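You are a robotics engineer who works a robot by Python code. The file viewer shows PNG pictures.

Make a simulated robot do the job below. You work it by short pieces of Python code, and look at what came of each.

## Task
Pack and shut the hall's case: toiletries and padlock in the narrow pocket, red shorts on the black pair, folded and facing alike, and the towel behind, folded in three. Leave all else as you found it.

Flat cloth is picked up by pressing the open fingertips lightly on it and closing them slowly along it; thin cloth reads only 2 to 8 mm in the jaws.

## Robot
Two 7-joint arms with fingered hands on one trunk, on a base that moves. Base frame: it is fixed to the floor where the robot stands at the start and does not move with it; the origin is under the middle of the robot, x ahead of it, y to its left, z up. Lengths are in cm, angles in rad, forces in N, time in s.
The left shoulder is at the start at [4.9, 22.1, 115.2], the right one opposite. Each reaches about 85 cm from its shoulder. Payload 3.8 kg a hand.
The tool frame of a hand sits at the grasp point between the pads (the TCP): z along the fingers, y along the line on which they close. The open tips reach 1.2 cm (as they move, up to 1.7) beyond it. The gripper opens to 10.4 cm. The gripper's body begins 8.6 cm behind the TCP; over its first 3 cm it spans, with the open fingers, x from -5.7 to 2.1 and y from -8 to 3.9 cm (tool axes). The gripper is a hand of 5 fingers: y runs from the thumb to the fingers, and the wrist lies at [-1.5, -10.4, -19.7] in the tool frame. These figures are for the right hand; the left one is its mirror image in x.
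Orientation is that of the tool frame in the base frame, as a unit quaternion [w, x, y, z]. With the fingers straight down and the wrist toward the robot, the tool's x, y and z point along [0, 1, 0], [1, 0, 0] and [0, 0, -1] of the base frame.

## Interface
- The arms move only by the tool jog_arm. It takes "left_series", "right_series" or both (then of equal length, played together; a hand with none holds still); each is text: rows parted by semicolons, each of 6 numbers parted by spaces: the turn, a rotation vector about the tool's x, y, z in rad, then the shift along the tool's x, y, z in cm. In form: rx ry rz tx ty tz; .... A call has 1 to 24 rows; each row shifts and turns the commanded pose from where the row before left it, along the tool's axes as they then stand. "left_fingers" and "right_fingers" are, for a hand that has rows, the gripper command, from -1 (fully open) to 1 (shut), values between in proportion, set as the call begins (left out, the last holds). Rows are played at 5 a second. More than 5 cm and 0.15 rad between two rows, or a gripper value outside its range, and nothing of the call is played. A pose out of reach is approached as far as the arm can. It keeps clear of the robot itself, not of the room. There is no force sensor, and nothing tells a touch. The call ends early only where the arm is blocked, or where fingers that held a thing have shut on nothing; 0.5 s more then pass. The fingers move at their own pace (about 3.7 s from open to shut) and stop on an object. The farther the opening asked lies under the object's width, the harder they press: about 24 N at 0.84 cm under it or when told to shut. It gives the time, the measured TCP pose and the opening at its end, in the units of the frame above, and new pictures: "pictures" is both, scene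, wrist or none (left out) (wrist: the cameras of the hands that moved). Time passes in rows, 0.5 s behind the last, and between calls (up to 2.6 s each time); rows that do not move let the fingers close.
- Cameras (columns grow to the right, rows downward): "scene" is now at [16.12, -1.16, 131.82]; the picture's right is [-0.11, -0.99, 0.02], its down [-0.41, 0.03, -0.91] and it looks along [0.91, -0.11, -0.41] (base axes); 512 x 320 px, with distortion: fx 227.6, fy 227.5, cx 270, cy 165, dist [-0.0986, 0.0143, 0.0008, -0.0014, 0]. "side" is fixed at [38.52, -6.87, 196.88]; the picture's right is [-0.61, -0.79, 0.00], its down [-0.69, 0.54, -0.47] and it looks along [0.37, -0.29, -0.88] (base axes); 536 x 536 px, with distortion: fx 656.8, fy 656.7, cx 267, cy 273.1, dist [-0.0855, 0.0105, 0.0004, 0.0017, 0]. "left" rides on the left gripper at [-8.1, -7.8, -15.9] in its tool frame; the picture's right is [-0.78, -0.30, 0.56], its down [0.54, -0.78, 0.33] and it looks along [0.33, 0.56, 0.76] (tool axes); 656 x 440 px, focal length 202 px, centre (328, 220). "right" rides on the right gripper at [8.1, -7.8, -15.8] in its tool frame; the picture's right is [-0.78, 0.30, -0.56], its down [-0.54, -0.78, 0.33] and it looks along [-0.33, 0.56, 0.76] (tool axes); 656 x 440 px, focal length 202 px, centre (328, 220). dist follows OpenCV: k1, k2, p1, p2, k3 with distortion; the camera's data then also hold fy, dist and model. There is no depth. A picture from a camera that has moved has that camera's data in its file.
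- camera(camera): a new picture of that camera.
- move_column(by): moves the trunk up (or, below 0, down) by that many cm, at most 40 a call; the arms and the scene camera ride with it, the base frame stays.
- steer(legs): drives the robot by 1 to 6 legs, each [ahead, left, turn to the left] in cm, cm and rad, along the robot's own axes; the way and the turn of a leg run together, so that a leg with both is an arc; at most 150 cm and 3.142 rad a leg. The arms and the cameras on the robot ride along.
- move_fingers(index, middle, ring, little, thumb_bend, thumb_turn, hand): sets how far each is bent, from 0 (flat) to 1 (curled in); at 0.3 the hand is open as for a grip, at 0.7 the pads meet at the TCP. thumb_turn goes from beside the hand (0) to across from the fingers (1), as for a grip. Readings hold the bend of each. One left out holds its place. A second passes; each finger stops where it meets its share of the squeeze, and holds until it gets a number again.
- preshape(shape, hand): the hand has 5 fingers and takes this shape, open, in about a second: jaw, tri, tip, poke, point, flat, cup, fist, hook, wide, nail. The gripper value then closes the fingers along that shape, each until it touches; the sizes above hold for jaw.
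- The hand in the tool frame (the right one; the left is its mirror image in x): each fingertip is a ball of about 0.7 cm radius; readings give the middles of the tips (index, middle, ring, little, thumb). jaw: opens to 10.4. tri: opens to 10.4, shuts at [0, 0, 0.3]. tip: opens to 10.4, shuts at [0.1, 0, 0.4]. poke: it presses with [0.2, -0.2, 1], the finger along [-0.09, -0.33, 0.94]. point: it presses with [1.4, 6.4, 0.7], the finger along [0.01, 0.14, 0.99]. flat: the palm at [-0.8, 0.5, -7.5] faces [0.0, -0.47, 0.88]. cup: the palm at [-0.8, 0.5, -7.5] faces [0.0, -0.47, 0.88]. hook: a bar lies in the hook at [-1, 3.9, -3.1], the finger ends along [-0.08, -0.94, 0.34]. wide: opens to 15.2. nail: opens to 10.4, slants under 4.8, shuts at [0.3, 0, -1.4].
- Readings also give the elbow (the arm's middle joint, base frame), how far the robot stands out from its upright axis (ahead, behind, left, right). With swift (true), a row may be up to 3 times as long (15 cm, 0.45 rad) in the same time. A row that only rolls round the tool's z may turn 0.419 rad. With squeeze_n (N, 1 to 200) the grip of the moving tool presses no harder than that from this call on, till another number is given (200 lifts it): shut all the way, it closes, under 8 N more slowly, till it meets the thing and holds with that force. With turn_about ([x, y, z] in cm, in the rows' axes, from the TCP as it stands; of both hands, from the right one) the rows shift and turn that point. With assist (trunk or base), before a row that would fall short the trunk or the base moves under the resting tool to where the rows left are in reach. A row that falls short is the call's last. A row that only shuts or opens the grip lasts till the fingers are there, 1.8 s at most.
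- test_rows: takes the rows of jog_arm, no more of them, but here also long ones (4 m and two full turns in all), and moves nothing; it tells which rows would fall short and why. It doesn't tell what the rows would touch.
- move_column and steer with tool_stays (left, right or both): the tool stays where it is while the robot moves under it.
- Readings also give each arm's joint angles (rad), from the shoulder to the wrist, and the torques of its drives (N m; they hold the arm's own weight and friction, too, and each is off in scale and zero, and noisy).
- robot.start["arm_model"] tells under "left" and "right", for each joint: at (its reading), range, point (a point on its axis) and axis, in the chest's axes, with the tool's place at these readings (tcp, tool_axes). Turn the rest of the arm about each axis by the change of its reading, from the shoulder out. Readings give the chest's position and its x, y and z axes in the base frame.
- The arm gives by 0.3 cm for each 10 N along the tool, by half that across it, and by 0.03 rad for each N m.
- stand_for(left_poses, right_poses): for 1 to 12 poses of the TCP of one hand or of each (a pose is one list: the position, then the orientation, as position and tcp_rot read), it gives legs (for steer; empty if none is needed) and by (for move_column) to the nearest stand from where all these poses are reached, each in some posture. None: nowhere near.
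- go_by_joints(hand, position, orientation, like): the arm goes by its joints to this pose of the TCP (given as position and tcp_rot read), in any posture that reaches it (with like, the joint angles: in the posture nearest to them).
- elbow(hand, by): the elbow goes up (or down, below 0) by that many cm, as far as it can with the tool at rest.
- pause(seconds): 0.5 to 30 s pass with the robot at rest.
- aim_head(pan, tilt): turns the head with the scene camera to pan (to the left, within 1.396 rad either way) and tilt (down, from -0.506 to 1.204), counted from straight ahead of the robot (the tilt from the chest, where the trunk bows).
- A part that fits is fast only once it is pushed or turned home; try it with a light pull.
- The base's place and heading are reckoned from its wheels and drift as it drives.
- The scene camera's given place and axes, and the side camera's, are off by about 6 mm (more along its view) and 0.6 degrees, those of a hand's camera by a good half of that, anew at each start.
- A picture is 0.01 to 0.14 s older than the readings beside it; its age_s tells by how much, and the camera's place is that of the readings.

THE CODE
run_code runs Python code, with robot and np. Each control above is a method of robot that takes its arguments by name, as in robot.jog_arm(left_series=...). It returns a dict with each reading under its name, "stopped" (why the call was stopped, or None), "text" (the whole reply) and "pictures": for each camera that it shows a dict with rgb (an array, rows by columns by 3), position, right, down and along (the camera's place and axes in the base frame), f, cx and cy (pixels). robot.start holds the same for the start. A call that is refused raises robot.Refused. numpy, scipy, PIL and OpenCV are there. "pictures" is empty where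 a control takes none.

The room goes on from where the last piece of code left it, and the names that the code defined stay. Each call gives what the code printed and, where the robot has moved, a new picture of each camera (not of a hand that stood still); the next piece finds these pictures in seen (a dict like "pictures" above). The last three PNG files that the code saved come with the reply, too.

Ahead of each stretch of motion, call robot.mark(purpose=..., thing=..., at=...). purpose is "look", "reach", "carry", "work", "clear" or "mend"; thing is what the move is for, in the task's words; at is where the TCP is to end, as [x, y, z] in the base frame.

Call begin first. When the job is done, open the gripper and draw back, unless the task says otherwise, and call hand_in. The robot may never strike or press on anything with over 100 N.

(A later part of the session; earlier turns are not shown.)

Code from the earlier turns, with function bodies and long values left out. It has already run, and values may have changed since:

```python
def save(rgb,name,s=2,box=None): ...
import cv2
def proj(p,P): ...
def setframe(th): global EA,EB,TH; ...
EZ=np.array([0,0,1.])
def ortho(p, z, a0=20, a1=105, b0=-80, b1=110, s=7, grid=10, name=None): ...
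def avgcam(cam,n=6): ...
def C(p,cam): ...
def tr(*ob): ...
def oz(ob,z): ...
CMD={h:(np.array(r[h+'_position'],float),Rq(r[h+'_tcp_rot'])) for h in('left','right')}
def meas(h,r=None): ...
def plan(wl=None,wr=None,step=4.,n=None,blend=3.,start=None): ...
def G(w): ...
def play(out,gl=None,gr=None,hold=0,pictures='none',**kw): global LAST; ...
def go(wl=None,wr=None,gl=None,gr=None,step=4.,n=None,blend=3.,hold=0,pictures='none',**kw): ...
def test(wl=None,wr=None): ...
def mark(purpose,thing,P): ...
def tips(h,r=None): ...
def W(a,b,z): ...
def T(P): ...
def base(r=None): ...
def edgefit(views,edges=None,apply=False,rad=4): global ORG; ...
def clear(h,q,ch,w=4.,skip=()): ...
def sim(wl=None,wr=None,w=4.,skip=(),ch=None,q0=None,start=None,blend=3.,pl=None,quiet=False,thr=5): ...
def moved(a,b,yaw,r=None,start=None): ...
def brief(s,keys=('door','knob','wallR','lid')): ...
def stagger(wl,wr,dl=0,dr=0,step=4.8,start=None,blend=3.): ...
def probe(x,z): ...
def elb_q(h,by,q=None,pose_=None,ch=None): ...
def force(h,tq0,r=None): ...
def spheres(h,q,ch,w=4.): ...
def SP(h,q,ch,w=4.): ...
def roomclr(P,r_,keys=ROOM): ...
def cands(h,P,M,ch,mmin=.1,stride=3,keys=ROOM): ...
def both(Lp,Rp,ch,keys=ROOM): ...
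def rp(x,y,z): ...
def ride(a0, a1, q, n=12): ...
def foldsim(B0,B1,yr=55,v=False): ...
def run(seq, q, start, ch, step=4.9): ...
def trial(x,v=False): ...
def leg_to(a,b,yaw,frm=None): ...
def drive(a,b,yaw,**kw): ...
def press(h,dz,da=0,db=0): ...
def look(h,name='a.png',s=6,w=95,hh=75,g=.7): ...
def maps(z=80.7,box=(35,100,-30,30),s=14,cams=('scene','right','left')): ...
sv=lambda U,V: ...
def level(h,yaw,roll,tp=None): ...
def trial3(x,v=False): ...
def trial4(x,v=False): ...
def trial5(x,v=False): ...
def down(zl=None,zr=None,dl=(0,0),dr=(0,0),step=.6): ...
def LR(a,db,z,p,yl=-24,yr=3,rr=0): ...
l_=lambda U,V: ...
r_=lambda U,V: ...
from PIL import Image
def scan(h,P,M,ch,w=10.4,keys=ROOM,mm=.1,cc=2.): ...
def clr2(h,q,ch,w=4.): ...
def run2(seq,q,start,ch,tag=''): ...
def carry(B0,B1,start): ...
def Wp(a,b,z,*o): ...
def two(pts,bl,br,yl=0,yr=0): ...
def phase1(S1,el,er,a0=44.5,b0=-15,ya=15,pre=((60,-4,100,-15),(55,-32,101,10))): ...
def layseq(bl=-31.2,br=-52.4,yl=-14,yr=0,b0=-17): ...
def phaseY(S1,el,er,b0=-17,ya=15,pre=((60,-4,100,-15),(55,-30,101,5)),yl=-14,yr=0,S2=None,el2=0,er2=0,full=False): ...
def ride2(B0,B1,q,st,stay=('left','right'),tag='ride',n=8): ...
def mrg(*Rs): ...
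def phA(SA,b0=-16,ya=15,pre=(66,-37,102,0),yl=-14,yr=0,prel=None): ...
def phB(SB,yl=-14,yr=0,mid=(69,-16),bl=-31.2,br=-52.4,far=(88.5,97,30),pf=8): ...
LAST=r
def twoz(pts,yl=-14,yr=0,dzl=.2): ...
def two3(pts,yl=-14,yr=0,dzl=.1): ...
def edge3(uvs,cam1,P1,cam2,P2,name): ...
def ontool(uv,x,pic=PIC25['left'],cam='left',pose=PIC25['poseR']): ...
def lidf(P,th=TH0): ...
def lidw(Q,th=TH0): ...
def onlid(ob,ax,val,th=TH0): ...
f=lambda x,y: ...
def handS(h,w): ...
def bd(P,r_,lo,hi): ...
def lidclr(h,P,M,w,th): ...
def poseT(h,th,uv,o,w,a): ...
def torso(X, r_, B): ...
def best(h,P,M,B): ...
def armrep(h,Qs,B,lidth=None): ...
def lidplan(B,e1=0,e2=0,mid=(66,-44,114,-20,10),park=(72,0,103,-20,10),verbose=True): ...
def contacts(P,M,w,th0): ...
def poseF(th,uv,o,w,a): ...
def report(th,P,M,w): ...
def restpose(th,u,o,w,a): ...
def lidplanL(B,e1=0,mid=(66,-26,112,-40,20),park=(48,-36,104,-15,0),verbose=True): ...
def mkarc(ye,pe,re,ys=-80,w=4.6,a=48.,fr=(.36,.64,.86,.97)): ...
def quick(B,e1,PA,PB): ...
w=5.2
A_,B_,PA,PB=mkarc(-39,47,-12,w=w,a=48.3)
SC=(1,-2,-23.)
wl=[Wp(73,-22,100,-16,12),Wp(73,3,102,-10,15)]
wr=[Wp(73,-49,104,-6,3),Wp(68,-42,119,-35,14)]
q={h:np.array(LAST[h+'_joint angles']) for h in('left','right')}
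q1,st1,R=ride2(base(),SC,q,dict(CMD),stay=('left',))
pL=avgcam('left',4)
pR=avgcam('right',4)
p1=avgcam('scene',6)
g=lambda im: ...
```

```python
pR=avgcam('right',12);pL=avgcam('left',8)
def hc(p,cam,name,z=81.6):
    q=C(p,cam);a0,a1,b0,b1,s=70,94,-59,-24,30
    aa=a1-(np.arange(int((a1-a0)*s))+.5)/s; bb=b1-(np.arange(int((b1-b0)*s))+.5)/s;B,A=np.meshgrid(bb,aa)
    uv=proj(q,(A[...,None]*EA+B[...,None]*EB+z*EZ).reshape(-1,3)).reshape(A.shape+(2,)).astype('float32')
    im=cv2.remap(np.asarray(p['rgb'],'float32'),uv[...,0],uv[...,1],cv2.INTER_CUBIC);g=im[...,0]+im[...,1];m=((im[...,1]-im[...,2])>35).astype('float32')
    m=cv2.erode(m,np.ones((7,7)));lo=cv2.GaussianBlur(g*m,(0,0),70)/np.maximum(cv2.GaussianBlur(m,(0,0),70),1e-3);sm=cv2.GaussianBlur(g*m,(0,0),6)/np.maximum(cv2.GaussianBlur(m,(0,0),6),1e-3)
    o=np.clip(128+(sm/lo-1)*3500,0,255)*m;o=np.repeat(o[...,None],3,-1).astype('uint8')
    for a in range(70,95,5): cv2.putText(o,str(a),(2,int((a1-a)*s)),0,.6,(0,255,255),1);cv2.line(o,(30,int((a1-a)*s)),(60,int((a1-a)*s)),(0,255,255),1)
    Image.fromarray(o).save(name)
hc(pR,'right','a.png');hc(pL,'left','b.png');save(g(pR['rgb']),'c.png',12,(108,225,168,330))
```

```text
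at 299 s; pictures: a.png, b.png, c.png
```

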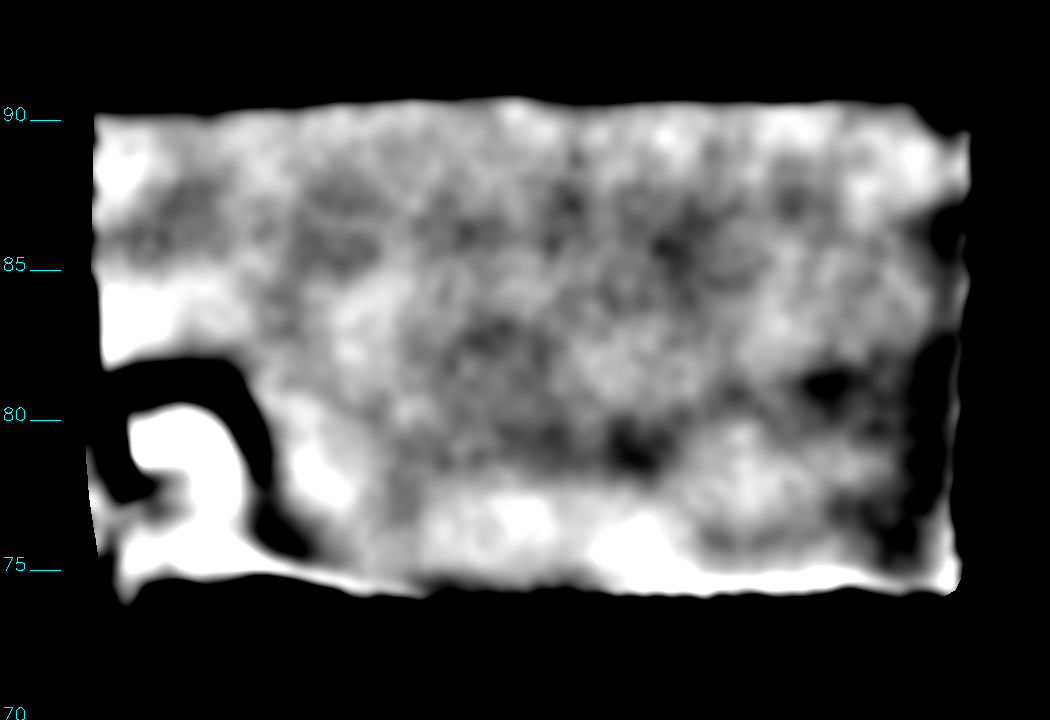

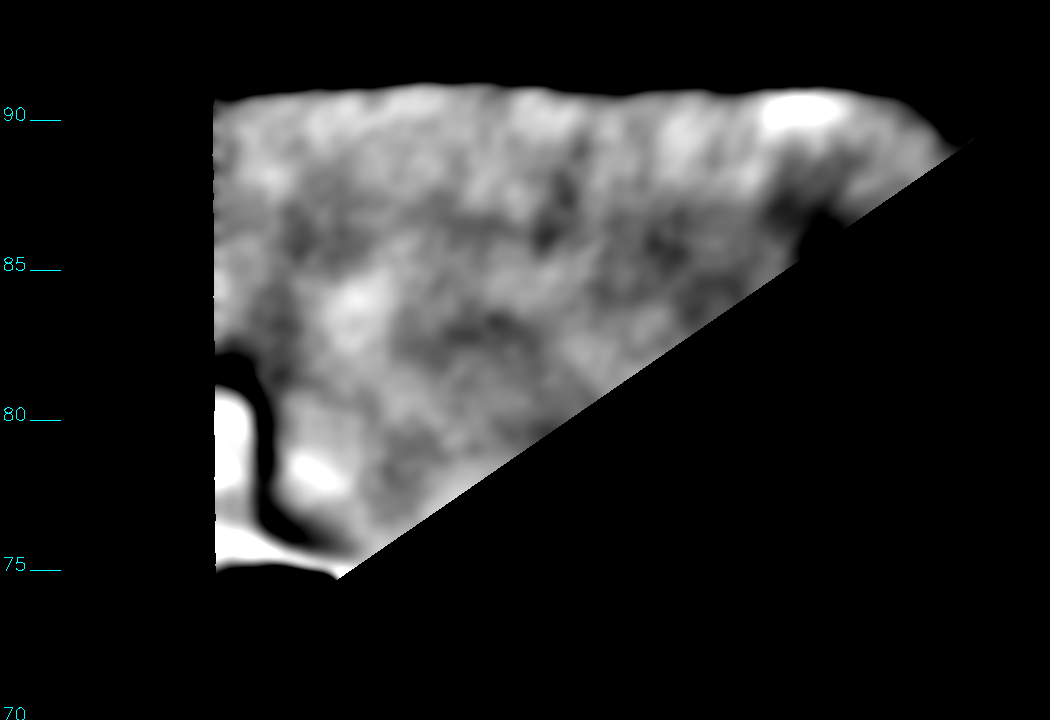

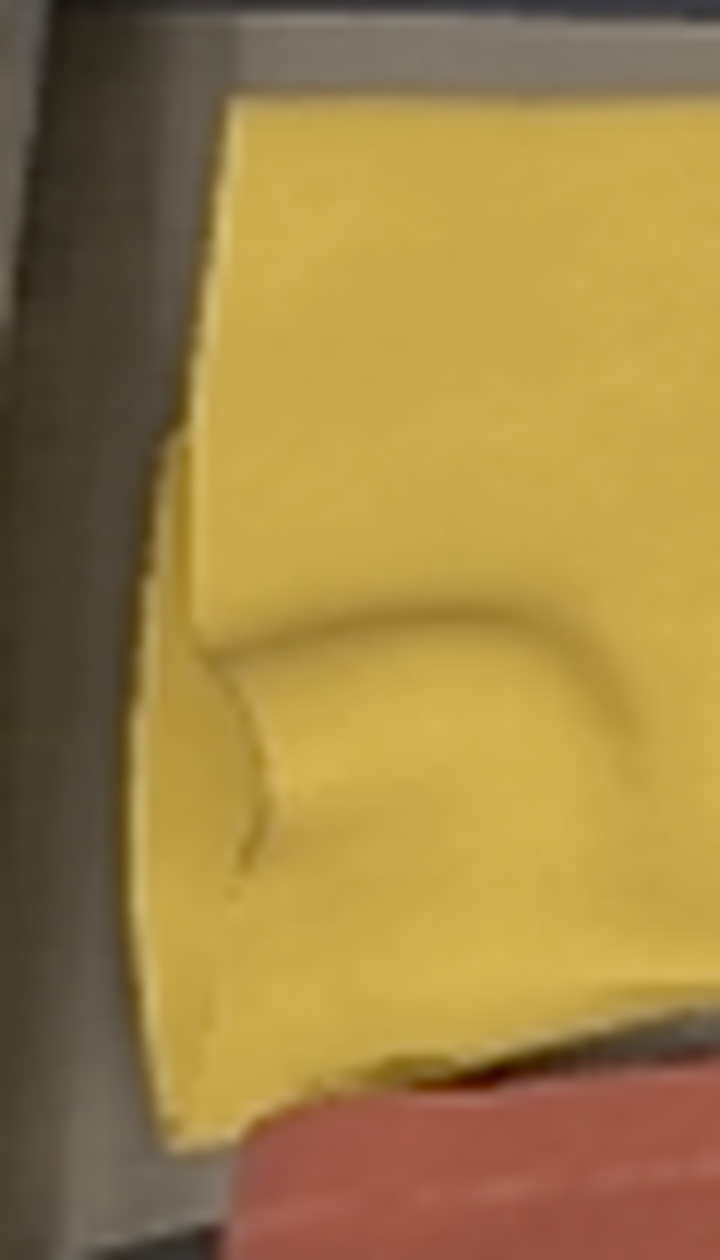

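```python
tpr=np.array(LAST['right_fingertips'])[[0,1,4]];tpl=tpr*[-1,1,1];print(tpr)
ML,dzl,ptl=level('left',-14,0,tpl);MR,dzr,ptr=level('right',0,0,tpr);print(dzl,ptl,dzr,ptr)
wl=[Wp(75,-20,100,-14,8),(W(78.4,-31.1,92),ML),(W(78.4,-31.1,84.6),ML)]
wr=[Wp(74,-49,104,-8,4),(W(78.1,-52.2,92),MR),(W(78.1,-52.2,84.6),MR)]
pl=plan(wl,wr,step=3.8);s_=sim(pl=pl,w=5,thr=4);test(wl,wr)
s2=sim([(W(78.4,-31.1,82.3),ML)],[(W(78.1,-52.2,82.1),MR)],w=5,q0=s_['q'],start=s_['start'],thr=3)
s3=sim(*two3([(79,87,12,0),(83,93.5,30,.1),(89.3,97,46,.3)]),w=0,q0=s2['q'],start=s2['start'],thr=3)
```

```text
[[ 0.8   3.33  0.37]
 [-0.87  3.34  0.42]
 [-0.03 -3.41  0.27]]
0.37332537775116514 0.7999999999999545 0.37332537775116514 0.7999999999999545
left n 15 margin 0.25 j2@14 end q [ 1.44 -0.15 -1.44  0.69  0.72 -1.08  1.03] elbow [ 51.14   0.73 108.17] {'table': (3.3, 'tip', 14), 'caseL': (1.3, 'curl', 14)}
right n 15 margin 0.41 j1@0 end q [ 1.67  0.6  -1.95  0.8   1.93 -0.61 -0.15] elbow [ 36.23 -48.09 113.24] {'table': (3.3, 'tip', 14), 'caseR': (1.4, 'curl', 14), 'lid': (1.0, 'wr', 14)}
arm-arm (1.3, 'cam', 'cam', 14)
every row is in reach
left fingertips at the last pose, as now bent (base frame): [[88.2, 19.4, 84.3], [87.6, 21.1, 84.2], [80.8, 20.3, 90.0], [80.3, 21.4, 90.7], [76.8, 16.2, 84.4]]
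right fingertips at the last pose, as now bent (base frame): [[96.2, 3.0, 84.3], [97.2, 1.6, 84.3], [94.7, -2.0, 90.1], [95.2, -2.9, 90.8], [91.1, -1.4, 84.3]]
left n 2 margin 0.22 j2@1 end q [ 1.41 -0.18 -1.46  0.63  0.71 -1.02  1.03] elbow [ 50.48   0.05 107.32] {'table': (1.0, 'tip', 1), 'caseL': (0.9, 'palm', 1)}
right n 2 margin 0.49 j4@1 end q [ 1.61  0.57 -1.93  0.74  1.95 -0.58 -0.19] elbow [ 36.67 -47.41 111.73] {'table': (0.8, 'tip', 1), 'caseR': (1.1, 'palm', 1), 'lid': (0.6, 'wr', 1)}
arm-arm (1.3, 'cam', 'cam', 1)
left n 10 margin 0.27 j2@0 end q [ 1.52 -0.02 -1.65  0.86 -0.08 -0.9   1.71] elbow [ 53.16   4.21 109.51] {'table': (2.1, 'tip', 0), 'caseL': (1.1, 'curl', 0)}
right n 10 margin 0.50 j4@9 end q [ 1.25  0.51 -0.9   0.75  1.94 -0.19 -0.95] elbow [ 35.83 -46.03 105.27] {'table': (1.9, 'tip', 0), 'caseR': (1.3, 'palm', 0), 'lid': (0.6, 'wr', 0)}
arm-arm (1.5, 'cam', 'cam', 0)
at 301 s; pictures: scene, side
```

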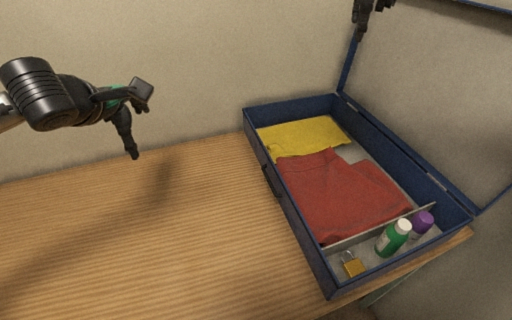

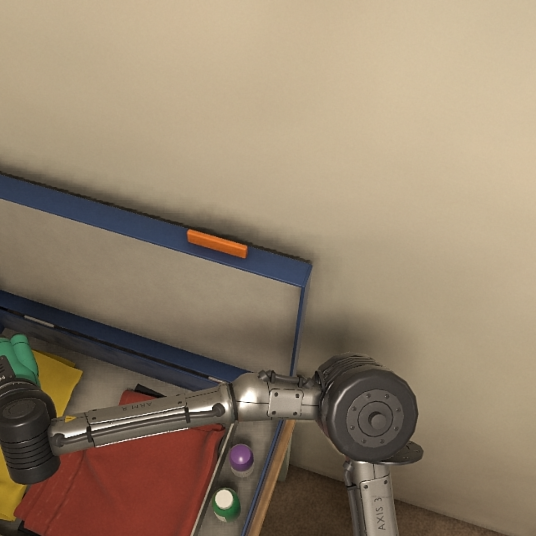

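```python
mark('mend','towel',W(78.1,-52.2,82.4))
r=play(pl,gl=G(5.0),gr=G(4.6))
print(T(tips('left'))[[0,1,4]],T(tips('right'))[[0,1,4]])
pL=avgcam('left',3);pR=avgcam('right',3)
save(g(pL['rgb']),'a.png',2.6,(220,0,656,440));save(g(pR['rgb']),'b.png',2.6,(0,0,440,440))
```

```text
t 305.6 stopped None
  left tcp [ 78.42 -31.14  84.52] err [ 0.02 -0.04 -0.08] 0.007 w 4.9 elbow [ 51.28   0.8  108.6 ] q [ 1.46 -0.15 -1.49  0.69  0.77 -1.06  1.04] tq [13.9  -1.74  1.81  3.92 -0.72  0.28  0.03]
  right tcp [ 78.12 -52.18  84.69] err [0.02 0.02 0.09] 0.003 w 4.56 elbow [ 36.18 -48.04 113.19] q [ 1.66  0.6  -1.92  0.8   1.91 -0.62 -0.15] tq [25.2   0.81  5.23 -2.16 -0.05  0.91 -0.08]
[[ 81.31 -32.67  84.2 ]
 [ 81.7  -31.05  84.19]
 [ 75.21 -30.34  84.08]] [[ 81.18 -51.41  84.34]
 [ 81.16 -53.05  84.34]
 [ 75.   -52.18  84.38]]
at 306 s; pictures: scene, right, left, side, a.png, b.png
```

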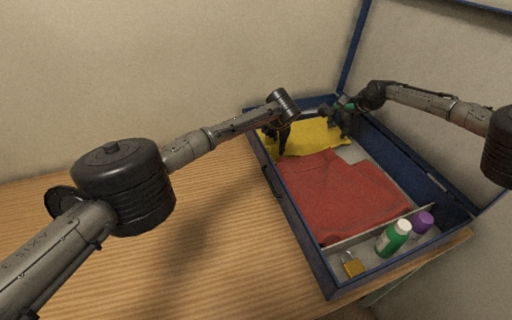

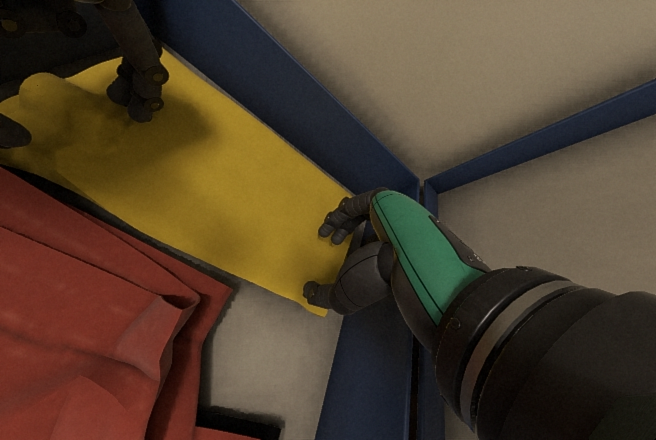

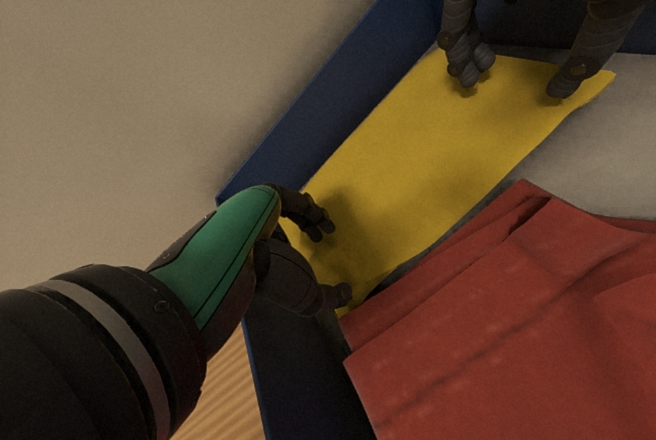

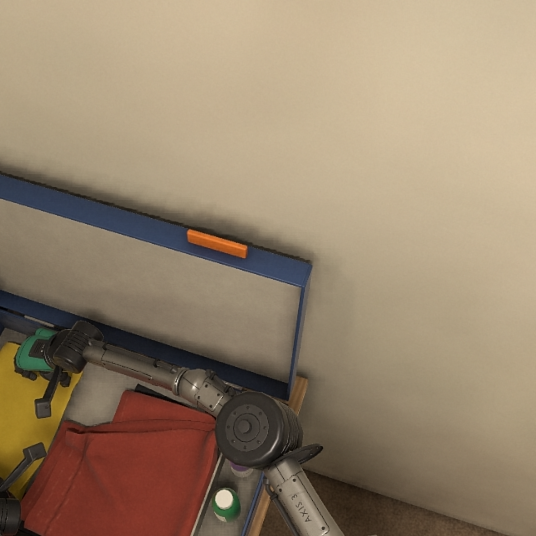

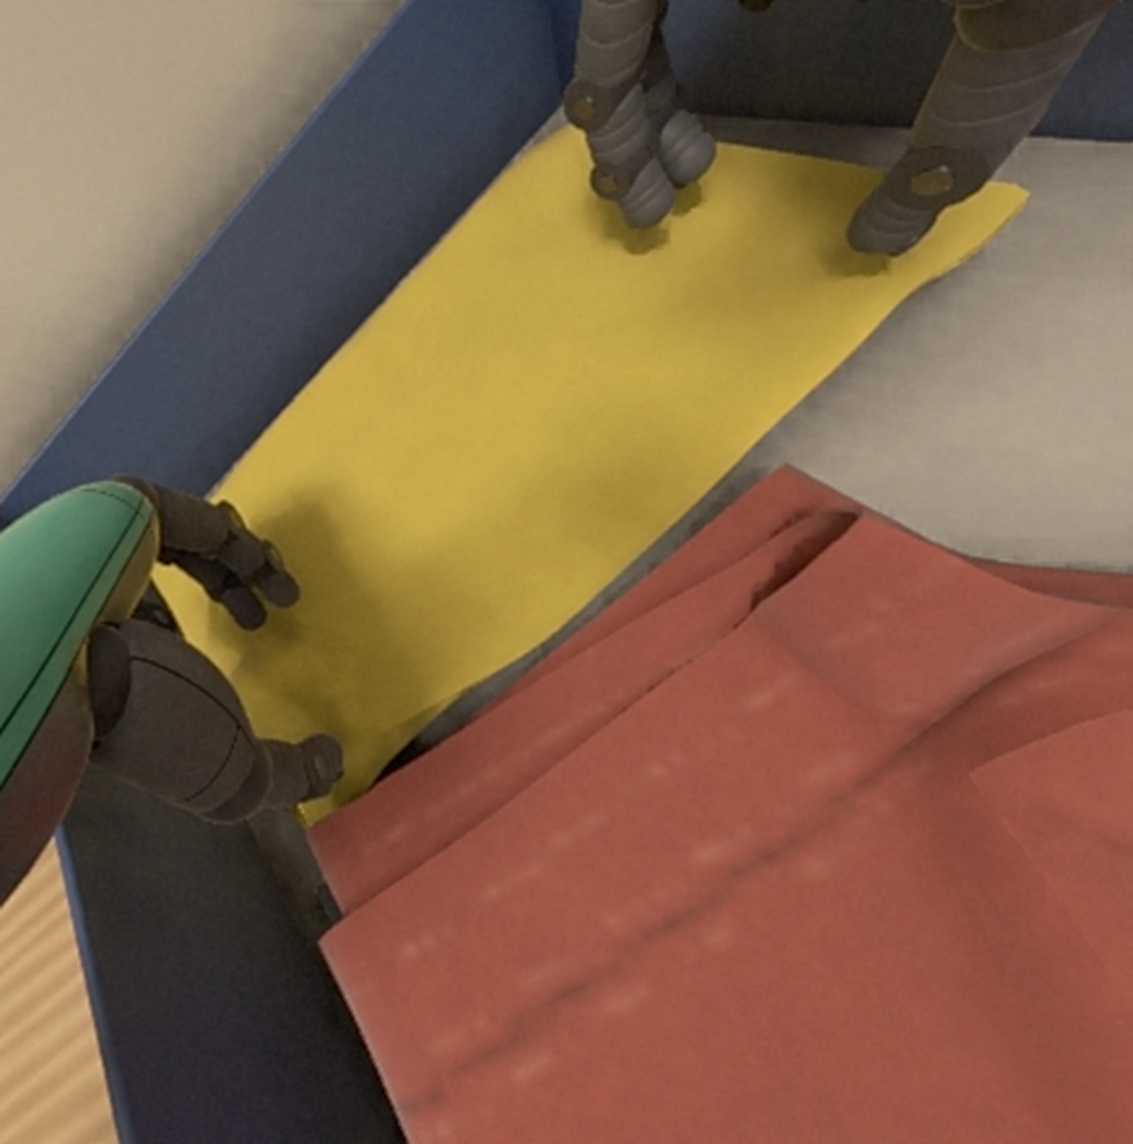

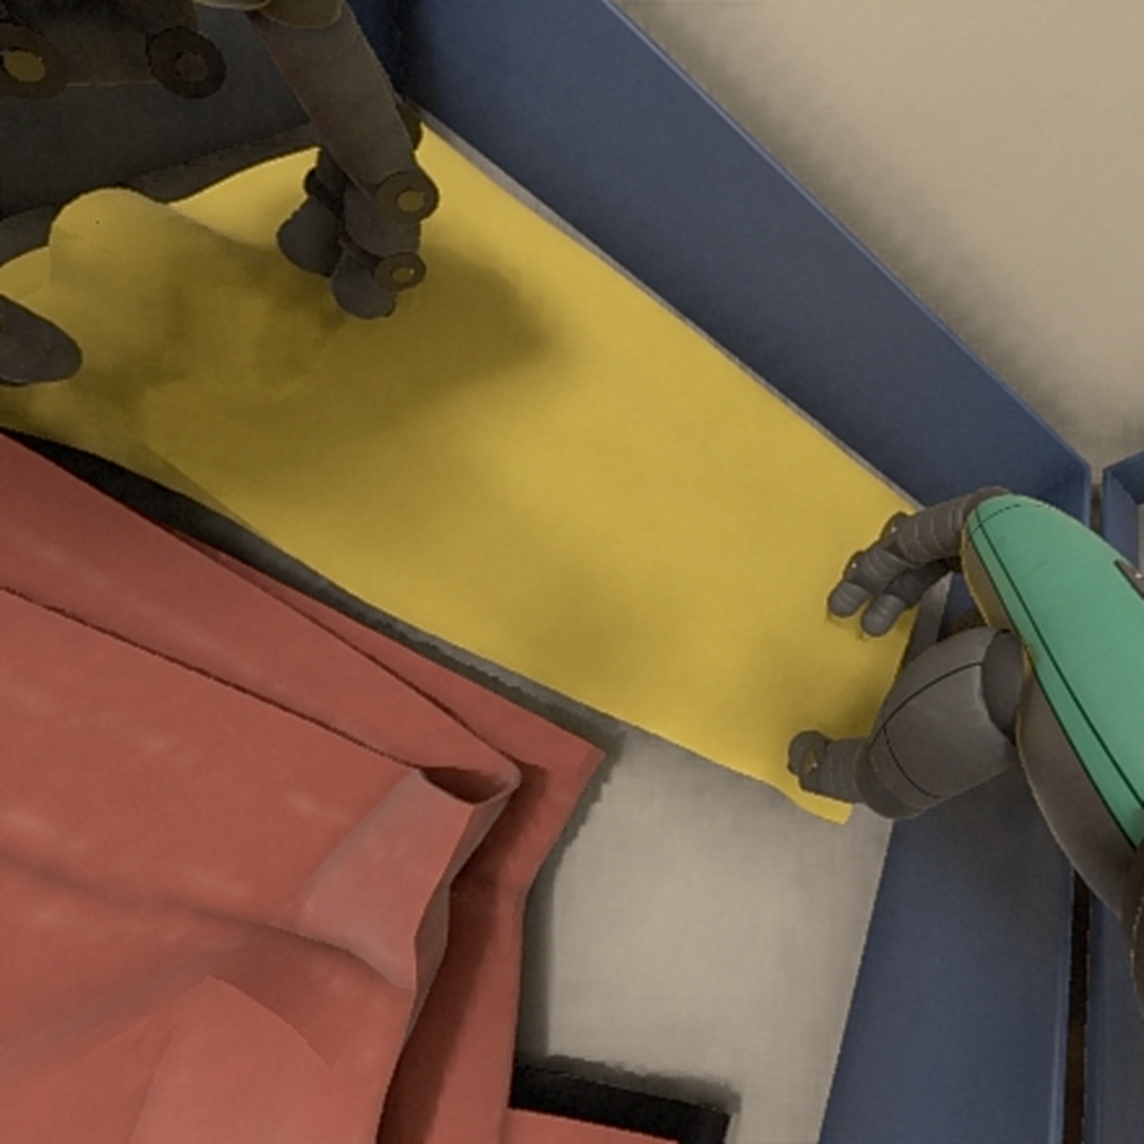

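```python
gv=down(zl=82.75,zr=82.6,dl=(.1,0),dr=(.2,0),step=.8)
print(T(tips('left'))[[0,1,4]],T(tips('right'))[[0,1,4]])
pL=avgcam('left',3);pR=avgcam('right',3)
save(g(pL['rgb']),'a.png',6,(420,10,640,140));save(g(pR['rgb']),'b.png',6,(0,40,200,190))
```

```text
t 306.7 stopped None
  left tcp [ 78.49 -31.08  82.76] err [-0.01  0.02  0.01] 0.007 w 4.9 elbow [ 50.72   0.18 107.9 ] q [ 1.43 -0.17 -1.5   0.64  0.76 -1.02  1.03] tq [13.46 -1.31  1.4   3.79 -0.64  0.29  0.04]
  right tcp [ 78.25 -52.18  82.7 ] err [-0.05  0.02  0.1 ] 0.003 w 4.56 elbow [ 36.65 -47.38 111.8 ] q [ 1.61  0.57 -1.89  0.74  1.92 -0.61 -0.19] tq [24.52 -0.02  5.26 -2.53  0.1   0.92 -0.13]
   left dF [-0.51 -0.05  1.05] give 0.09
   right dF [-3.09  0.27  2.39] give 0.01
[[ 81.39 -32.61  82.44]
 [ 81.78 -30.99  82.43]
 [ 75.29 -30.3   82.58]] [[ 81.31 -51.41  82.34]
 [ 81.29 -53.05  82.35]
 [ 75.13 -52.19  82.4 ]]
at 307 s; pictures: scene, right, left, side, a.png, b.png
```

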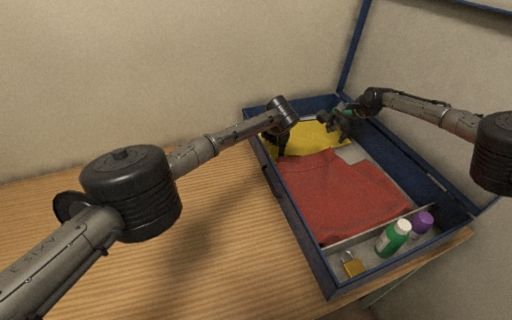

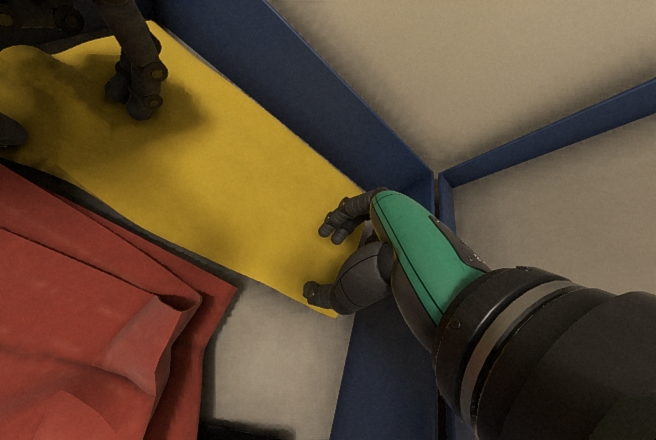

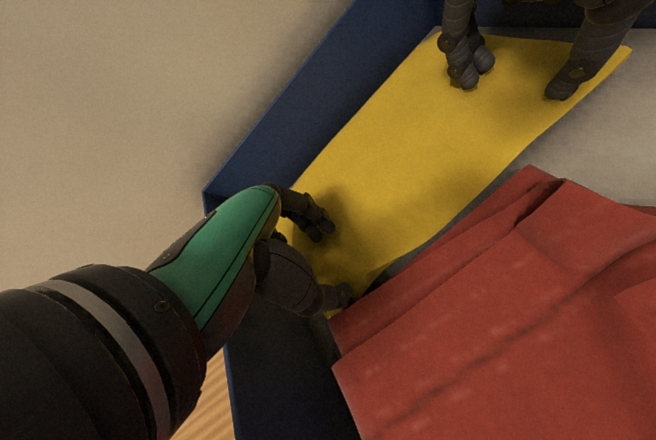

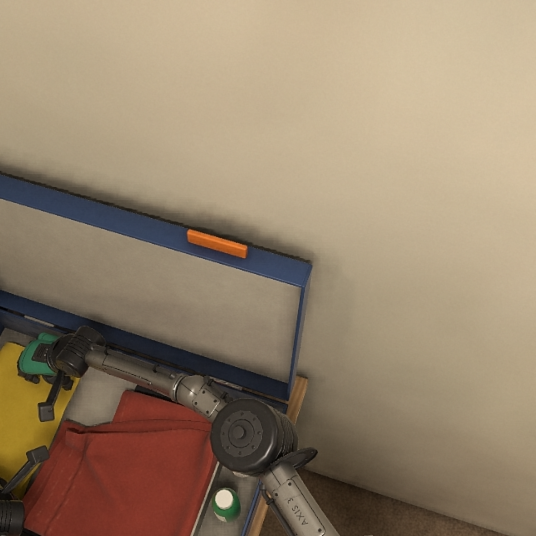

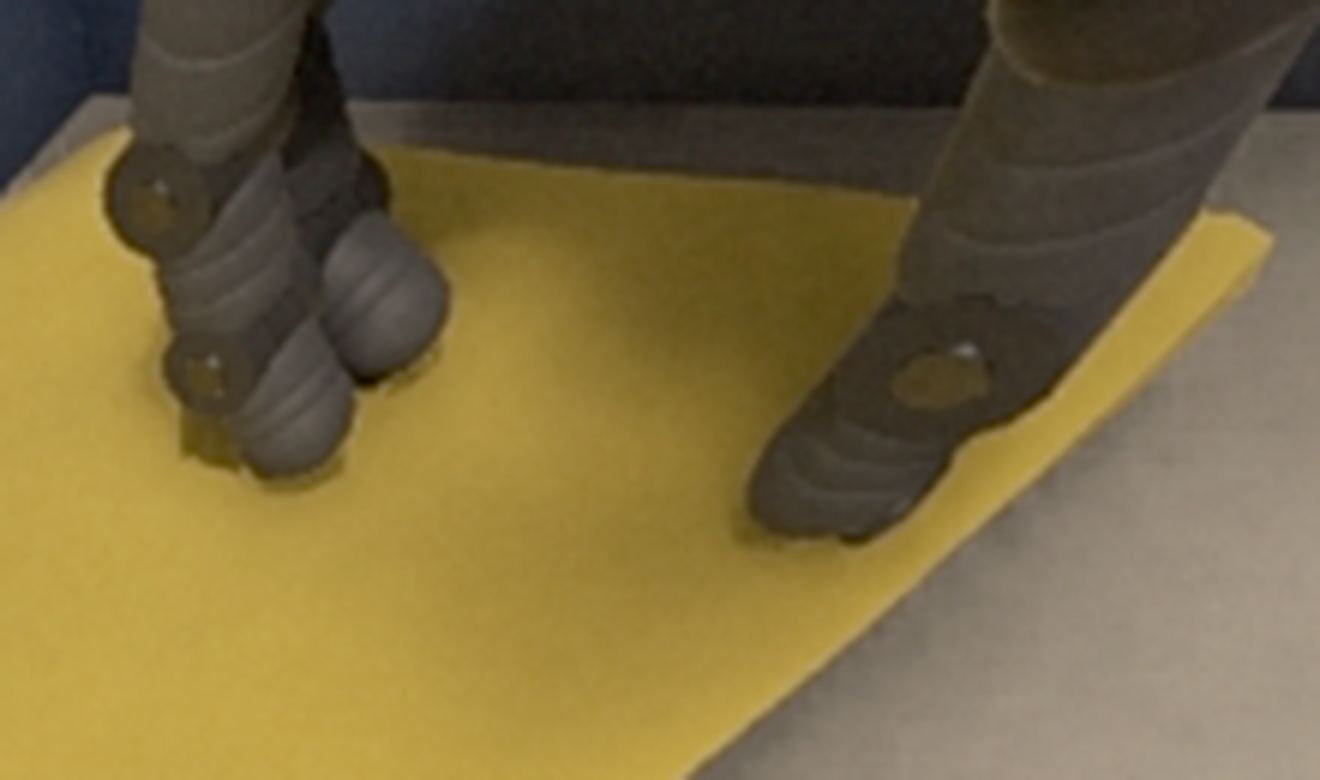

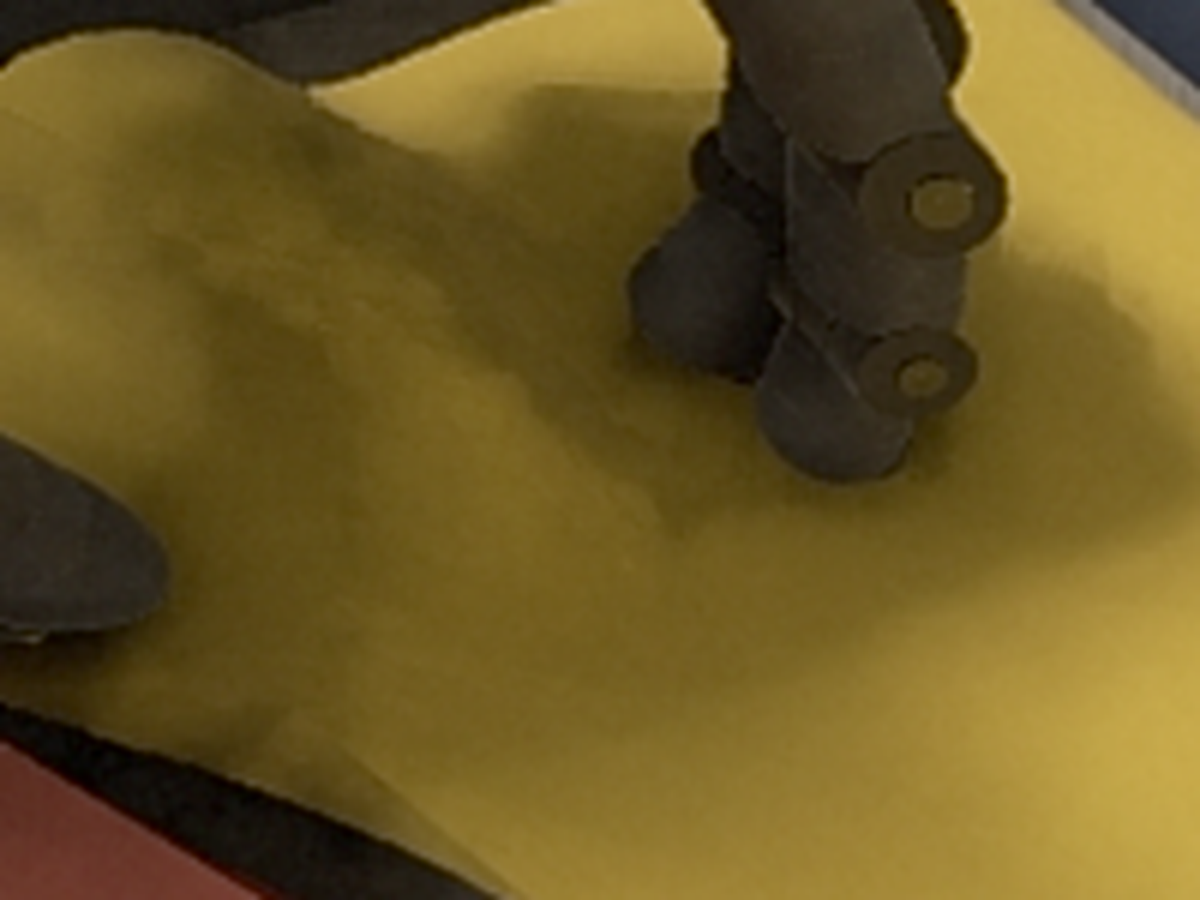

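```python
print(LAST['left_fingertips'],LAST['right_fingertips'])
PB4={'left':pL,'right':pR}
n=7
pl={h:[(CMD[h][0]-EZ*dz_*min(1,(i+1)/3),CMD[h][1]) for i in range(n)] for h,dz_ in(('left',.15),('right',.3))}
r=play(pl,gl=G(2.4),gr=G(2.2))
print(r['left_fingertips'],r['right_fingertips'])
pL=avgcam('left',3);pR=avgcam('right',3)
save(g(pL['rgb']),'a.png',2.8,(240,0,656,380));save(g(pR['rgb']),'b.png',2.8,(0,0,420,380))
```

```text
[[-0.78, 3.18, 0.36], [0.89, 3.16, 0.36], [2.51, -0.7, -5.49], [3.58, -0.8, -6.22], [-0.03, -3.3, 0.14]] [[0.76, 3.06, 0.4], [-0.88, 3.03, 0.39], [-2.56, -0.75, -5.52], [-3.64, -0.82, -6.17], [0.0, -3.12, 0.26]]
t 307.9 stopped stopped in row 3 (right hand): the held thing left the tool; the commanded pose is now the measured one
  left tcp [ 78.49 -31.1   82.7 ] err [-0.01  0.    0.1 ] 0.007 w 1.8 elbow [ 50.72   0.18 107.9 ] q [ 1.43 -0.17 -1.5   0.64  0.75 -1.02  1.03] tq [13.45 -2.34  1.42  3.32 -0.54  0.27 -0.03]
  right tcp [ 78.3  -52.25  82.36] err [-0.   -0.05  0.06] 0.003 w 1.85 elbow [ 36.75 -47.22 111.49] q [ 1.59  0.56 -1.89  0.72  1.93 -0.6  -0.2 ] tq [25.18  0.95  4.84 -1.59  0.04  0.81 -0.08]
clock: 307.9
left_position: [82.43, 18.25, 82.7]
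left_tcp_rot: [0.006, 0.574, 0.819, 0.003]
left_grip_width: 1.8
left_shape: tri
left_bend: [0.67, 0.68, 0.99, 1.0, 0.65, 1.0]
left_fingertips: [[-0.8, 1.3, 0.21], [0.92, 1.23, 0.21], [2.46, -0.69, -6.1], [3.58, -0.66, -6.61], [-0.08, -0.62, 0.04]]
left_joint angles: [1.429, -0.173, -1.499, 0.635, 0.754, -1.016, 1.035]
left_joint torques: [13.45, -2.34, 1.42, 3.32, -0.54, 0.27, -0.03]
left_elbow: [41.9, 28.59, 107.9]
right_position: [94.13, 0.63, 82.36]
right_tcp_rot: [0.002, 0.468, 0.884, 0.006]
right_grip_width: 1.85
right_shape: tri
right_bend
[[-0.8, 1.3, 0.21], [0.92, 1.23, 0.21], [2.46, -0.69, -6.1], [3.58, -0.66, -6.61], [-0.08, -0.62, 0.04]] [[0.73, 1.52, 0.35], [-0.93, 1.59, 0.3], [-2.49, -0.79, -5.66], [-3.63, -0.82, -6.35], [0.01, -1.4, 0.21]]
at 308 s; pictures: scene, right, left, side, a.png, b.png
```

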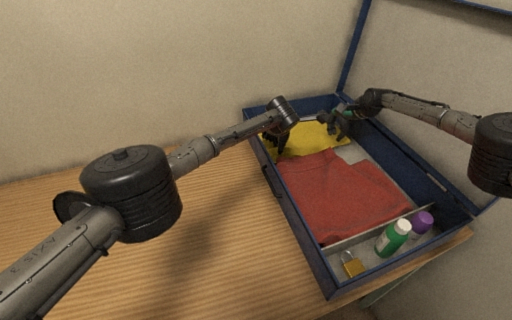

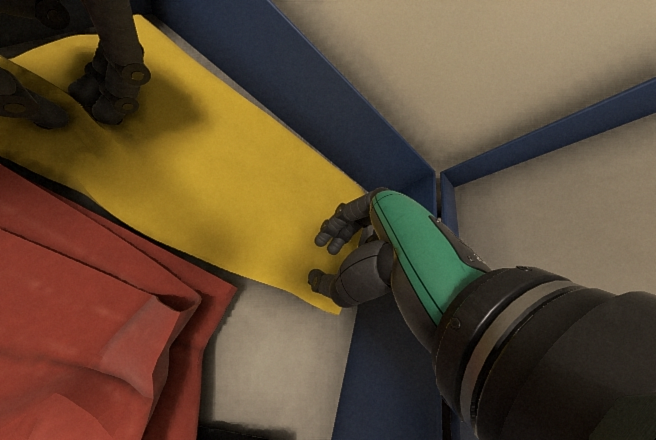

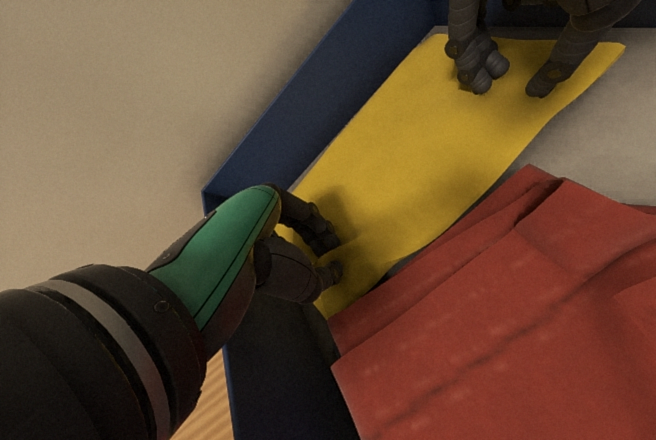

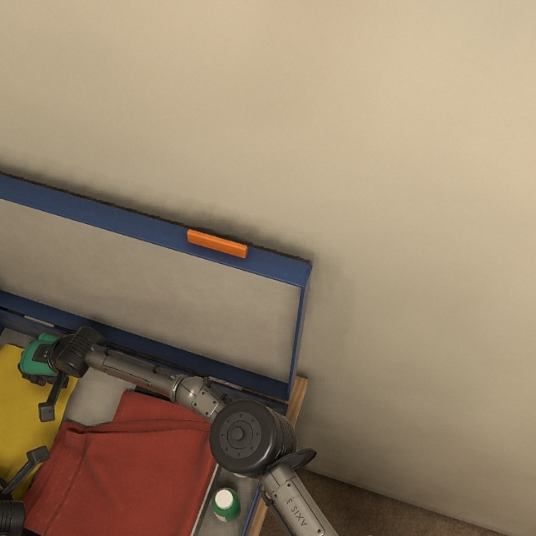

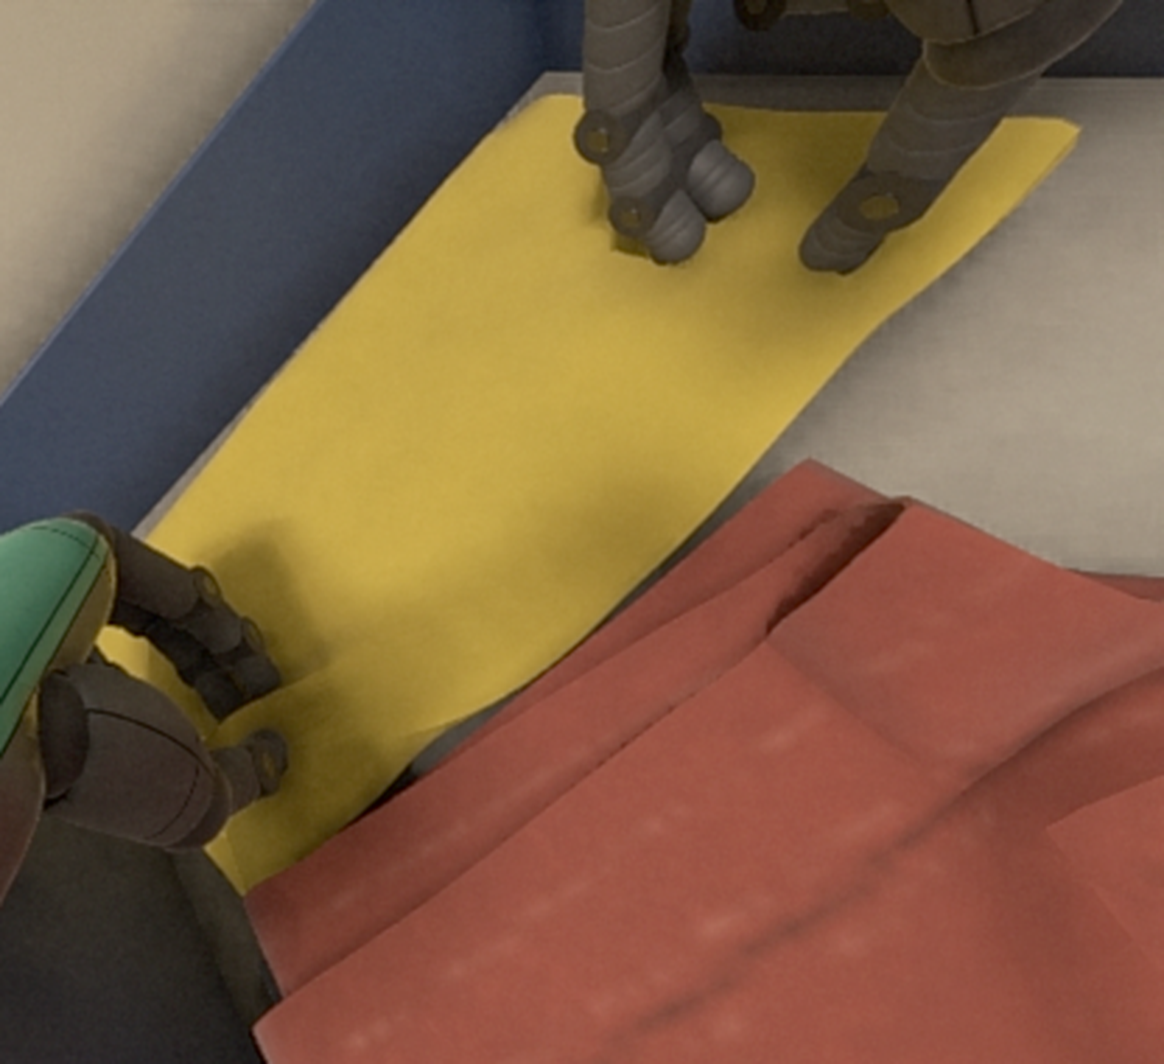

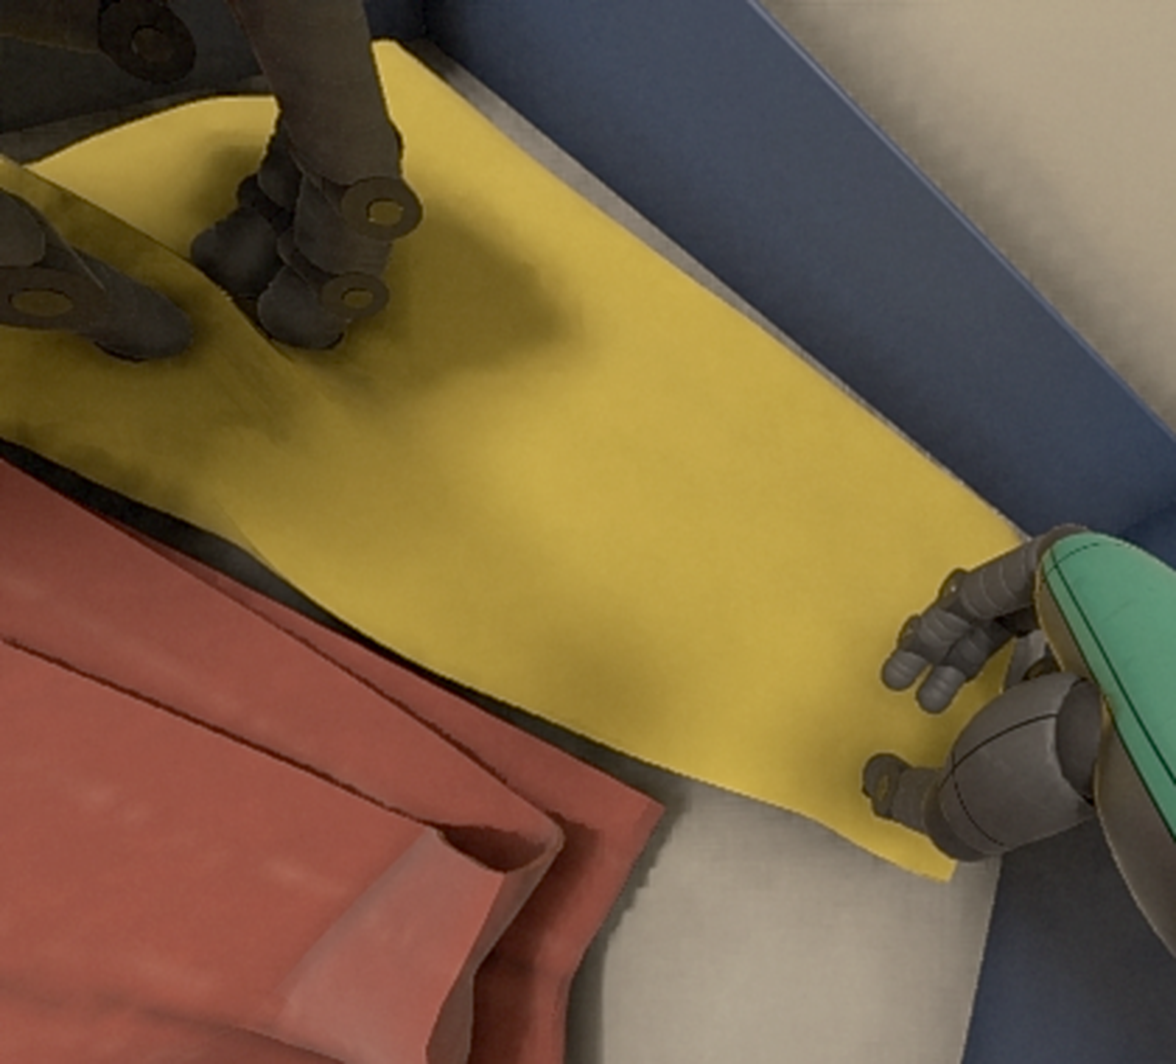

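```python
CMD['left']=(W(78.5,-31.1,82.55),ML);
pl={'left':[CMD['left']]*0+[(W(78.5,-31.1,82.55),ML)]*8,'right':[(W(78.4,-52.2,z),MR) for z in(82.9,83.2,83.2,83.2,83.2,83.2,83.0,82.7)]}
CMD['left']=meas('left')
r=play(pl,gl=1,gr=G(5.0),squeeze_n=18)
print(r['left_fingertips'],r['right_fingertips'])
gv=down(zr=82.1,step=.4);print(LAST['right_fingertips'],T(tips('right'))[[0,1,4]])
pL=avgcam('left',3);pR=avgcam('right',3)
save(g(pL['rgb']),'a.png',6,(420,10,640,140));save(g(pR['rgb']),'b.png',6,(0,40,200,190))
```

```text
t 310.5 stopped None
  left tcp [ 78.53 -31.06  82.59] err [0.03 0.04 0.04] 0.003 w 0.67 elbow [ 50.59  -0.05 107.89] q [ 1.43 -0.18 -1.5   0.62  0.75 -1.02  1.03] tq [13.23 -2.23  1.45  3.51 -0.29  0.28 -0.04]
  right tcp [ 78.4  -52.19  82.74] err [0.   0.01 0.04] 0.003 w 5.14 elbow [ 36.76 -47.23 111.71] q [ 1.6   0.56 -1.88  0.72  1.92 -0.61 -0.2 ] tq [25.52  0.97  5.03 -1.86  0.05  0.88 -0.06]
[[-0.96, 0.93, 0.3], [0.93, 0.84, 0.27], [2.61, -0.48, -6.47], [3.79, -0.5, -7.02], [-0.21, -0.6, 0.05]] [[0.96, 3.29, 0.44], [-0.93, 3.22, 0.37], [-2.53, -0.8, -5.65], [-3.57, -0.93, -6.06], [0.0, -3.26, 0.27]]
t 311.4 stopped None
  right tcp [ 78.45 -52.17  82.2 ] err [0.05 0.03 0.1 ] 0.002 w 5.11 elbow [ 36.92 -46.99 111.29] q [ 1.58  0.55 -1.87  0.7   1.92 -0.61 -0.21] tq [23.36  0.97  4.36 -1.42 -0.02  0.52 -0.08]
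   right dF [ 0.51 -0.29  2.79] give 0.06
[[0.86, 3.2, 0.39], [-0.9, 3.13, 0.37], [-2.53, -0.8, -5.65], [-3.57, -0.93, -6.06], [0.0, -3.26, 0.27]] [[ 81.66 -51.31  81.86]
 [ 81.58 -53.07  81.88]
 [ 75.19 -52.17  81.88]]
at 311 s; pictures: scene, right, left, side, a.png, b.png
```

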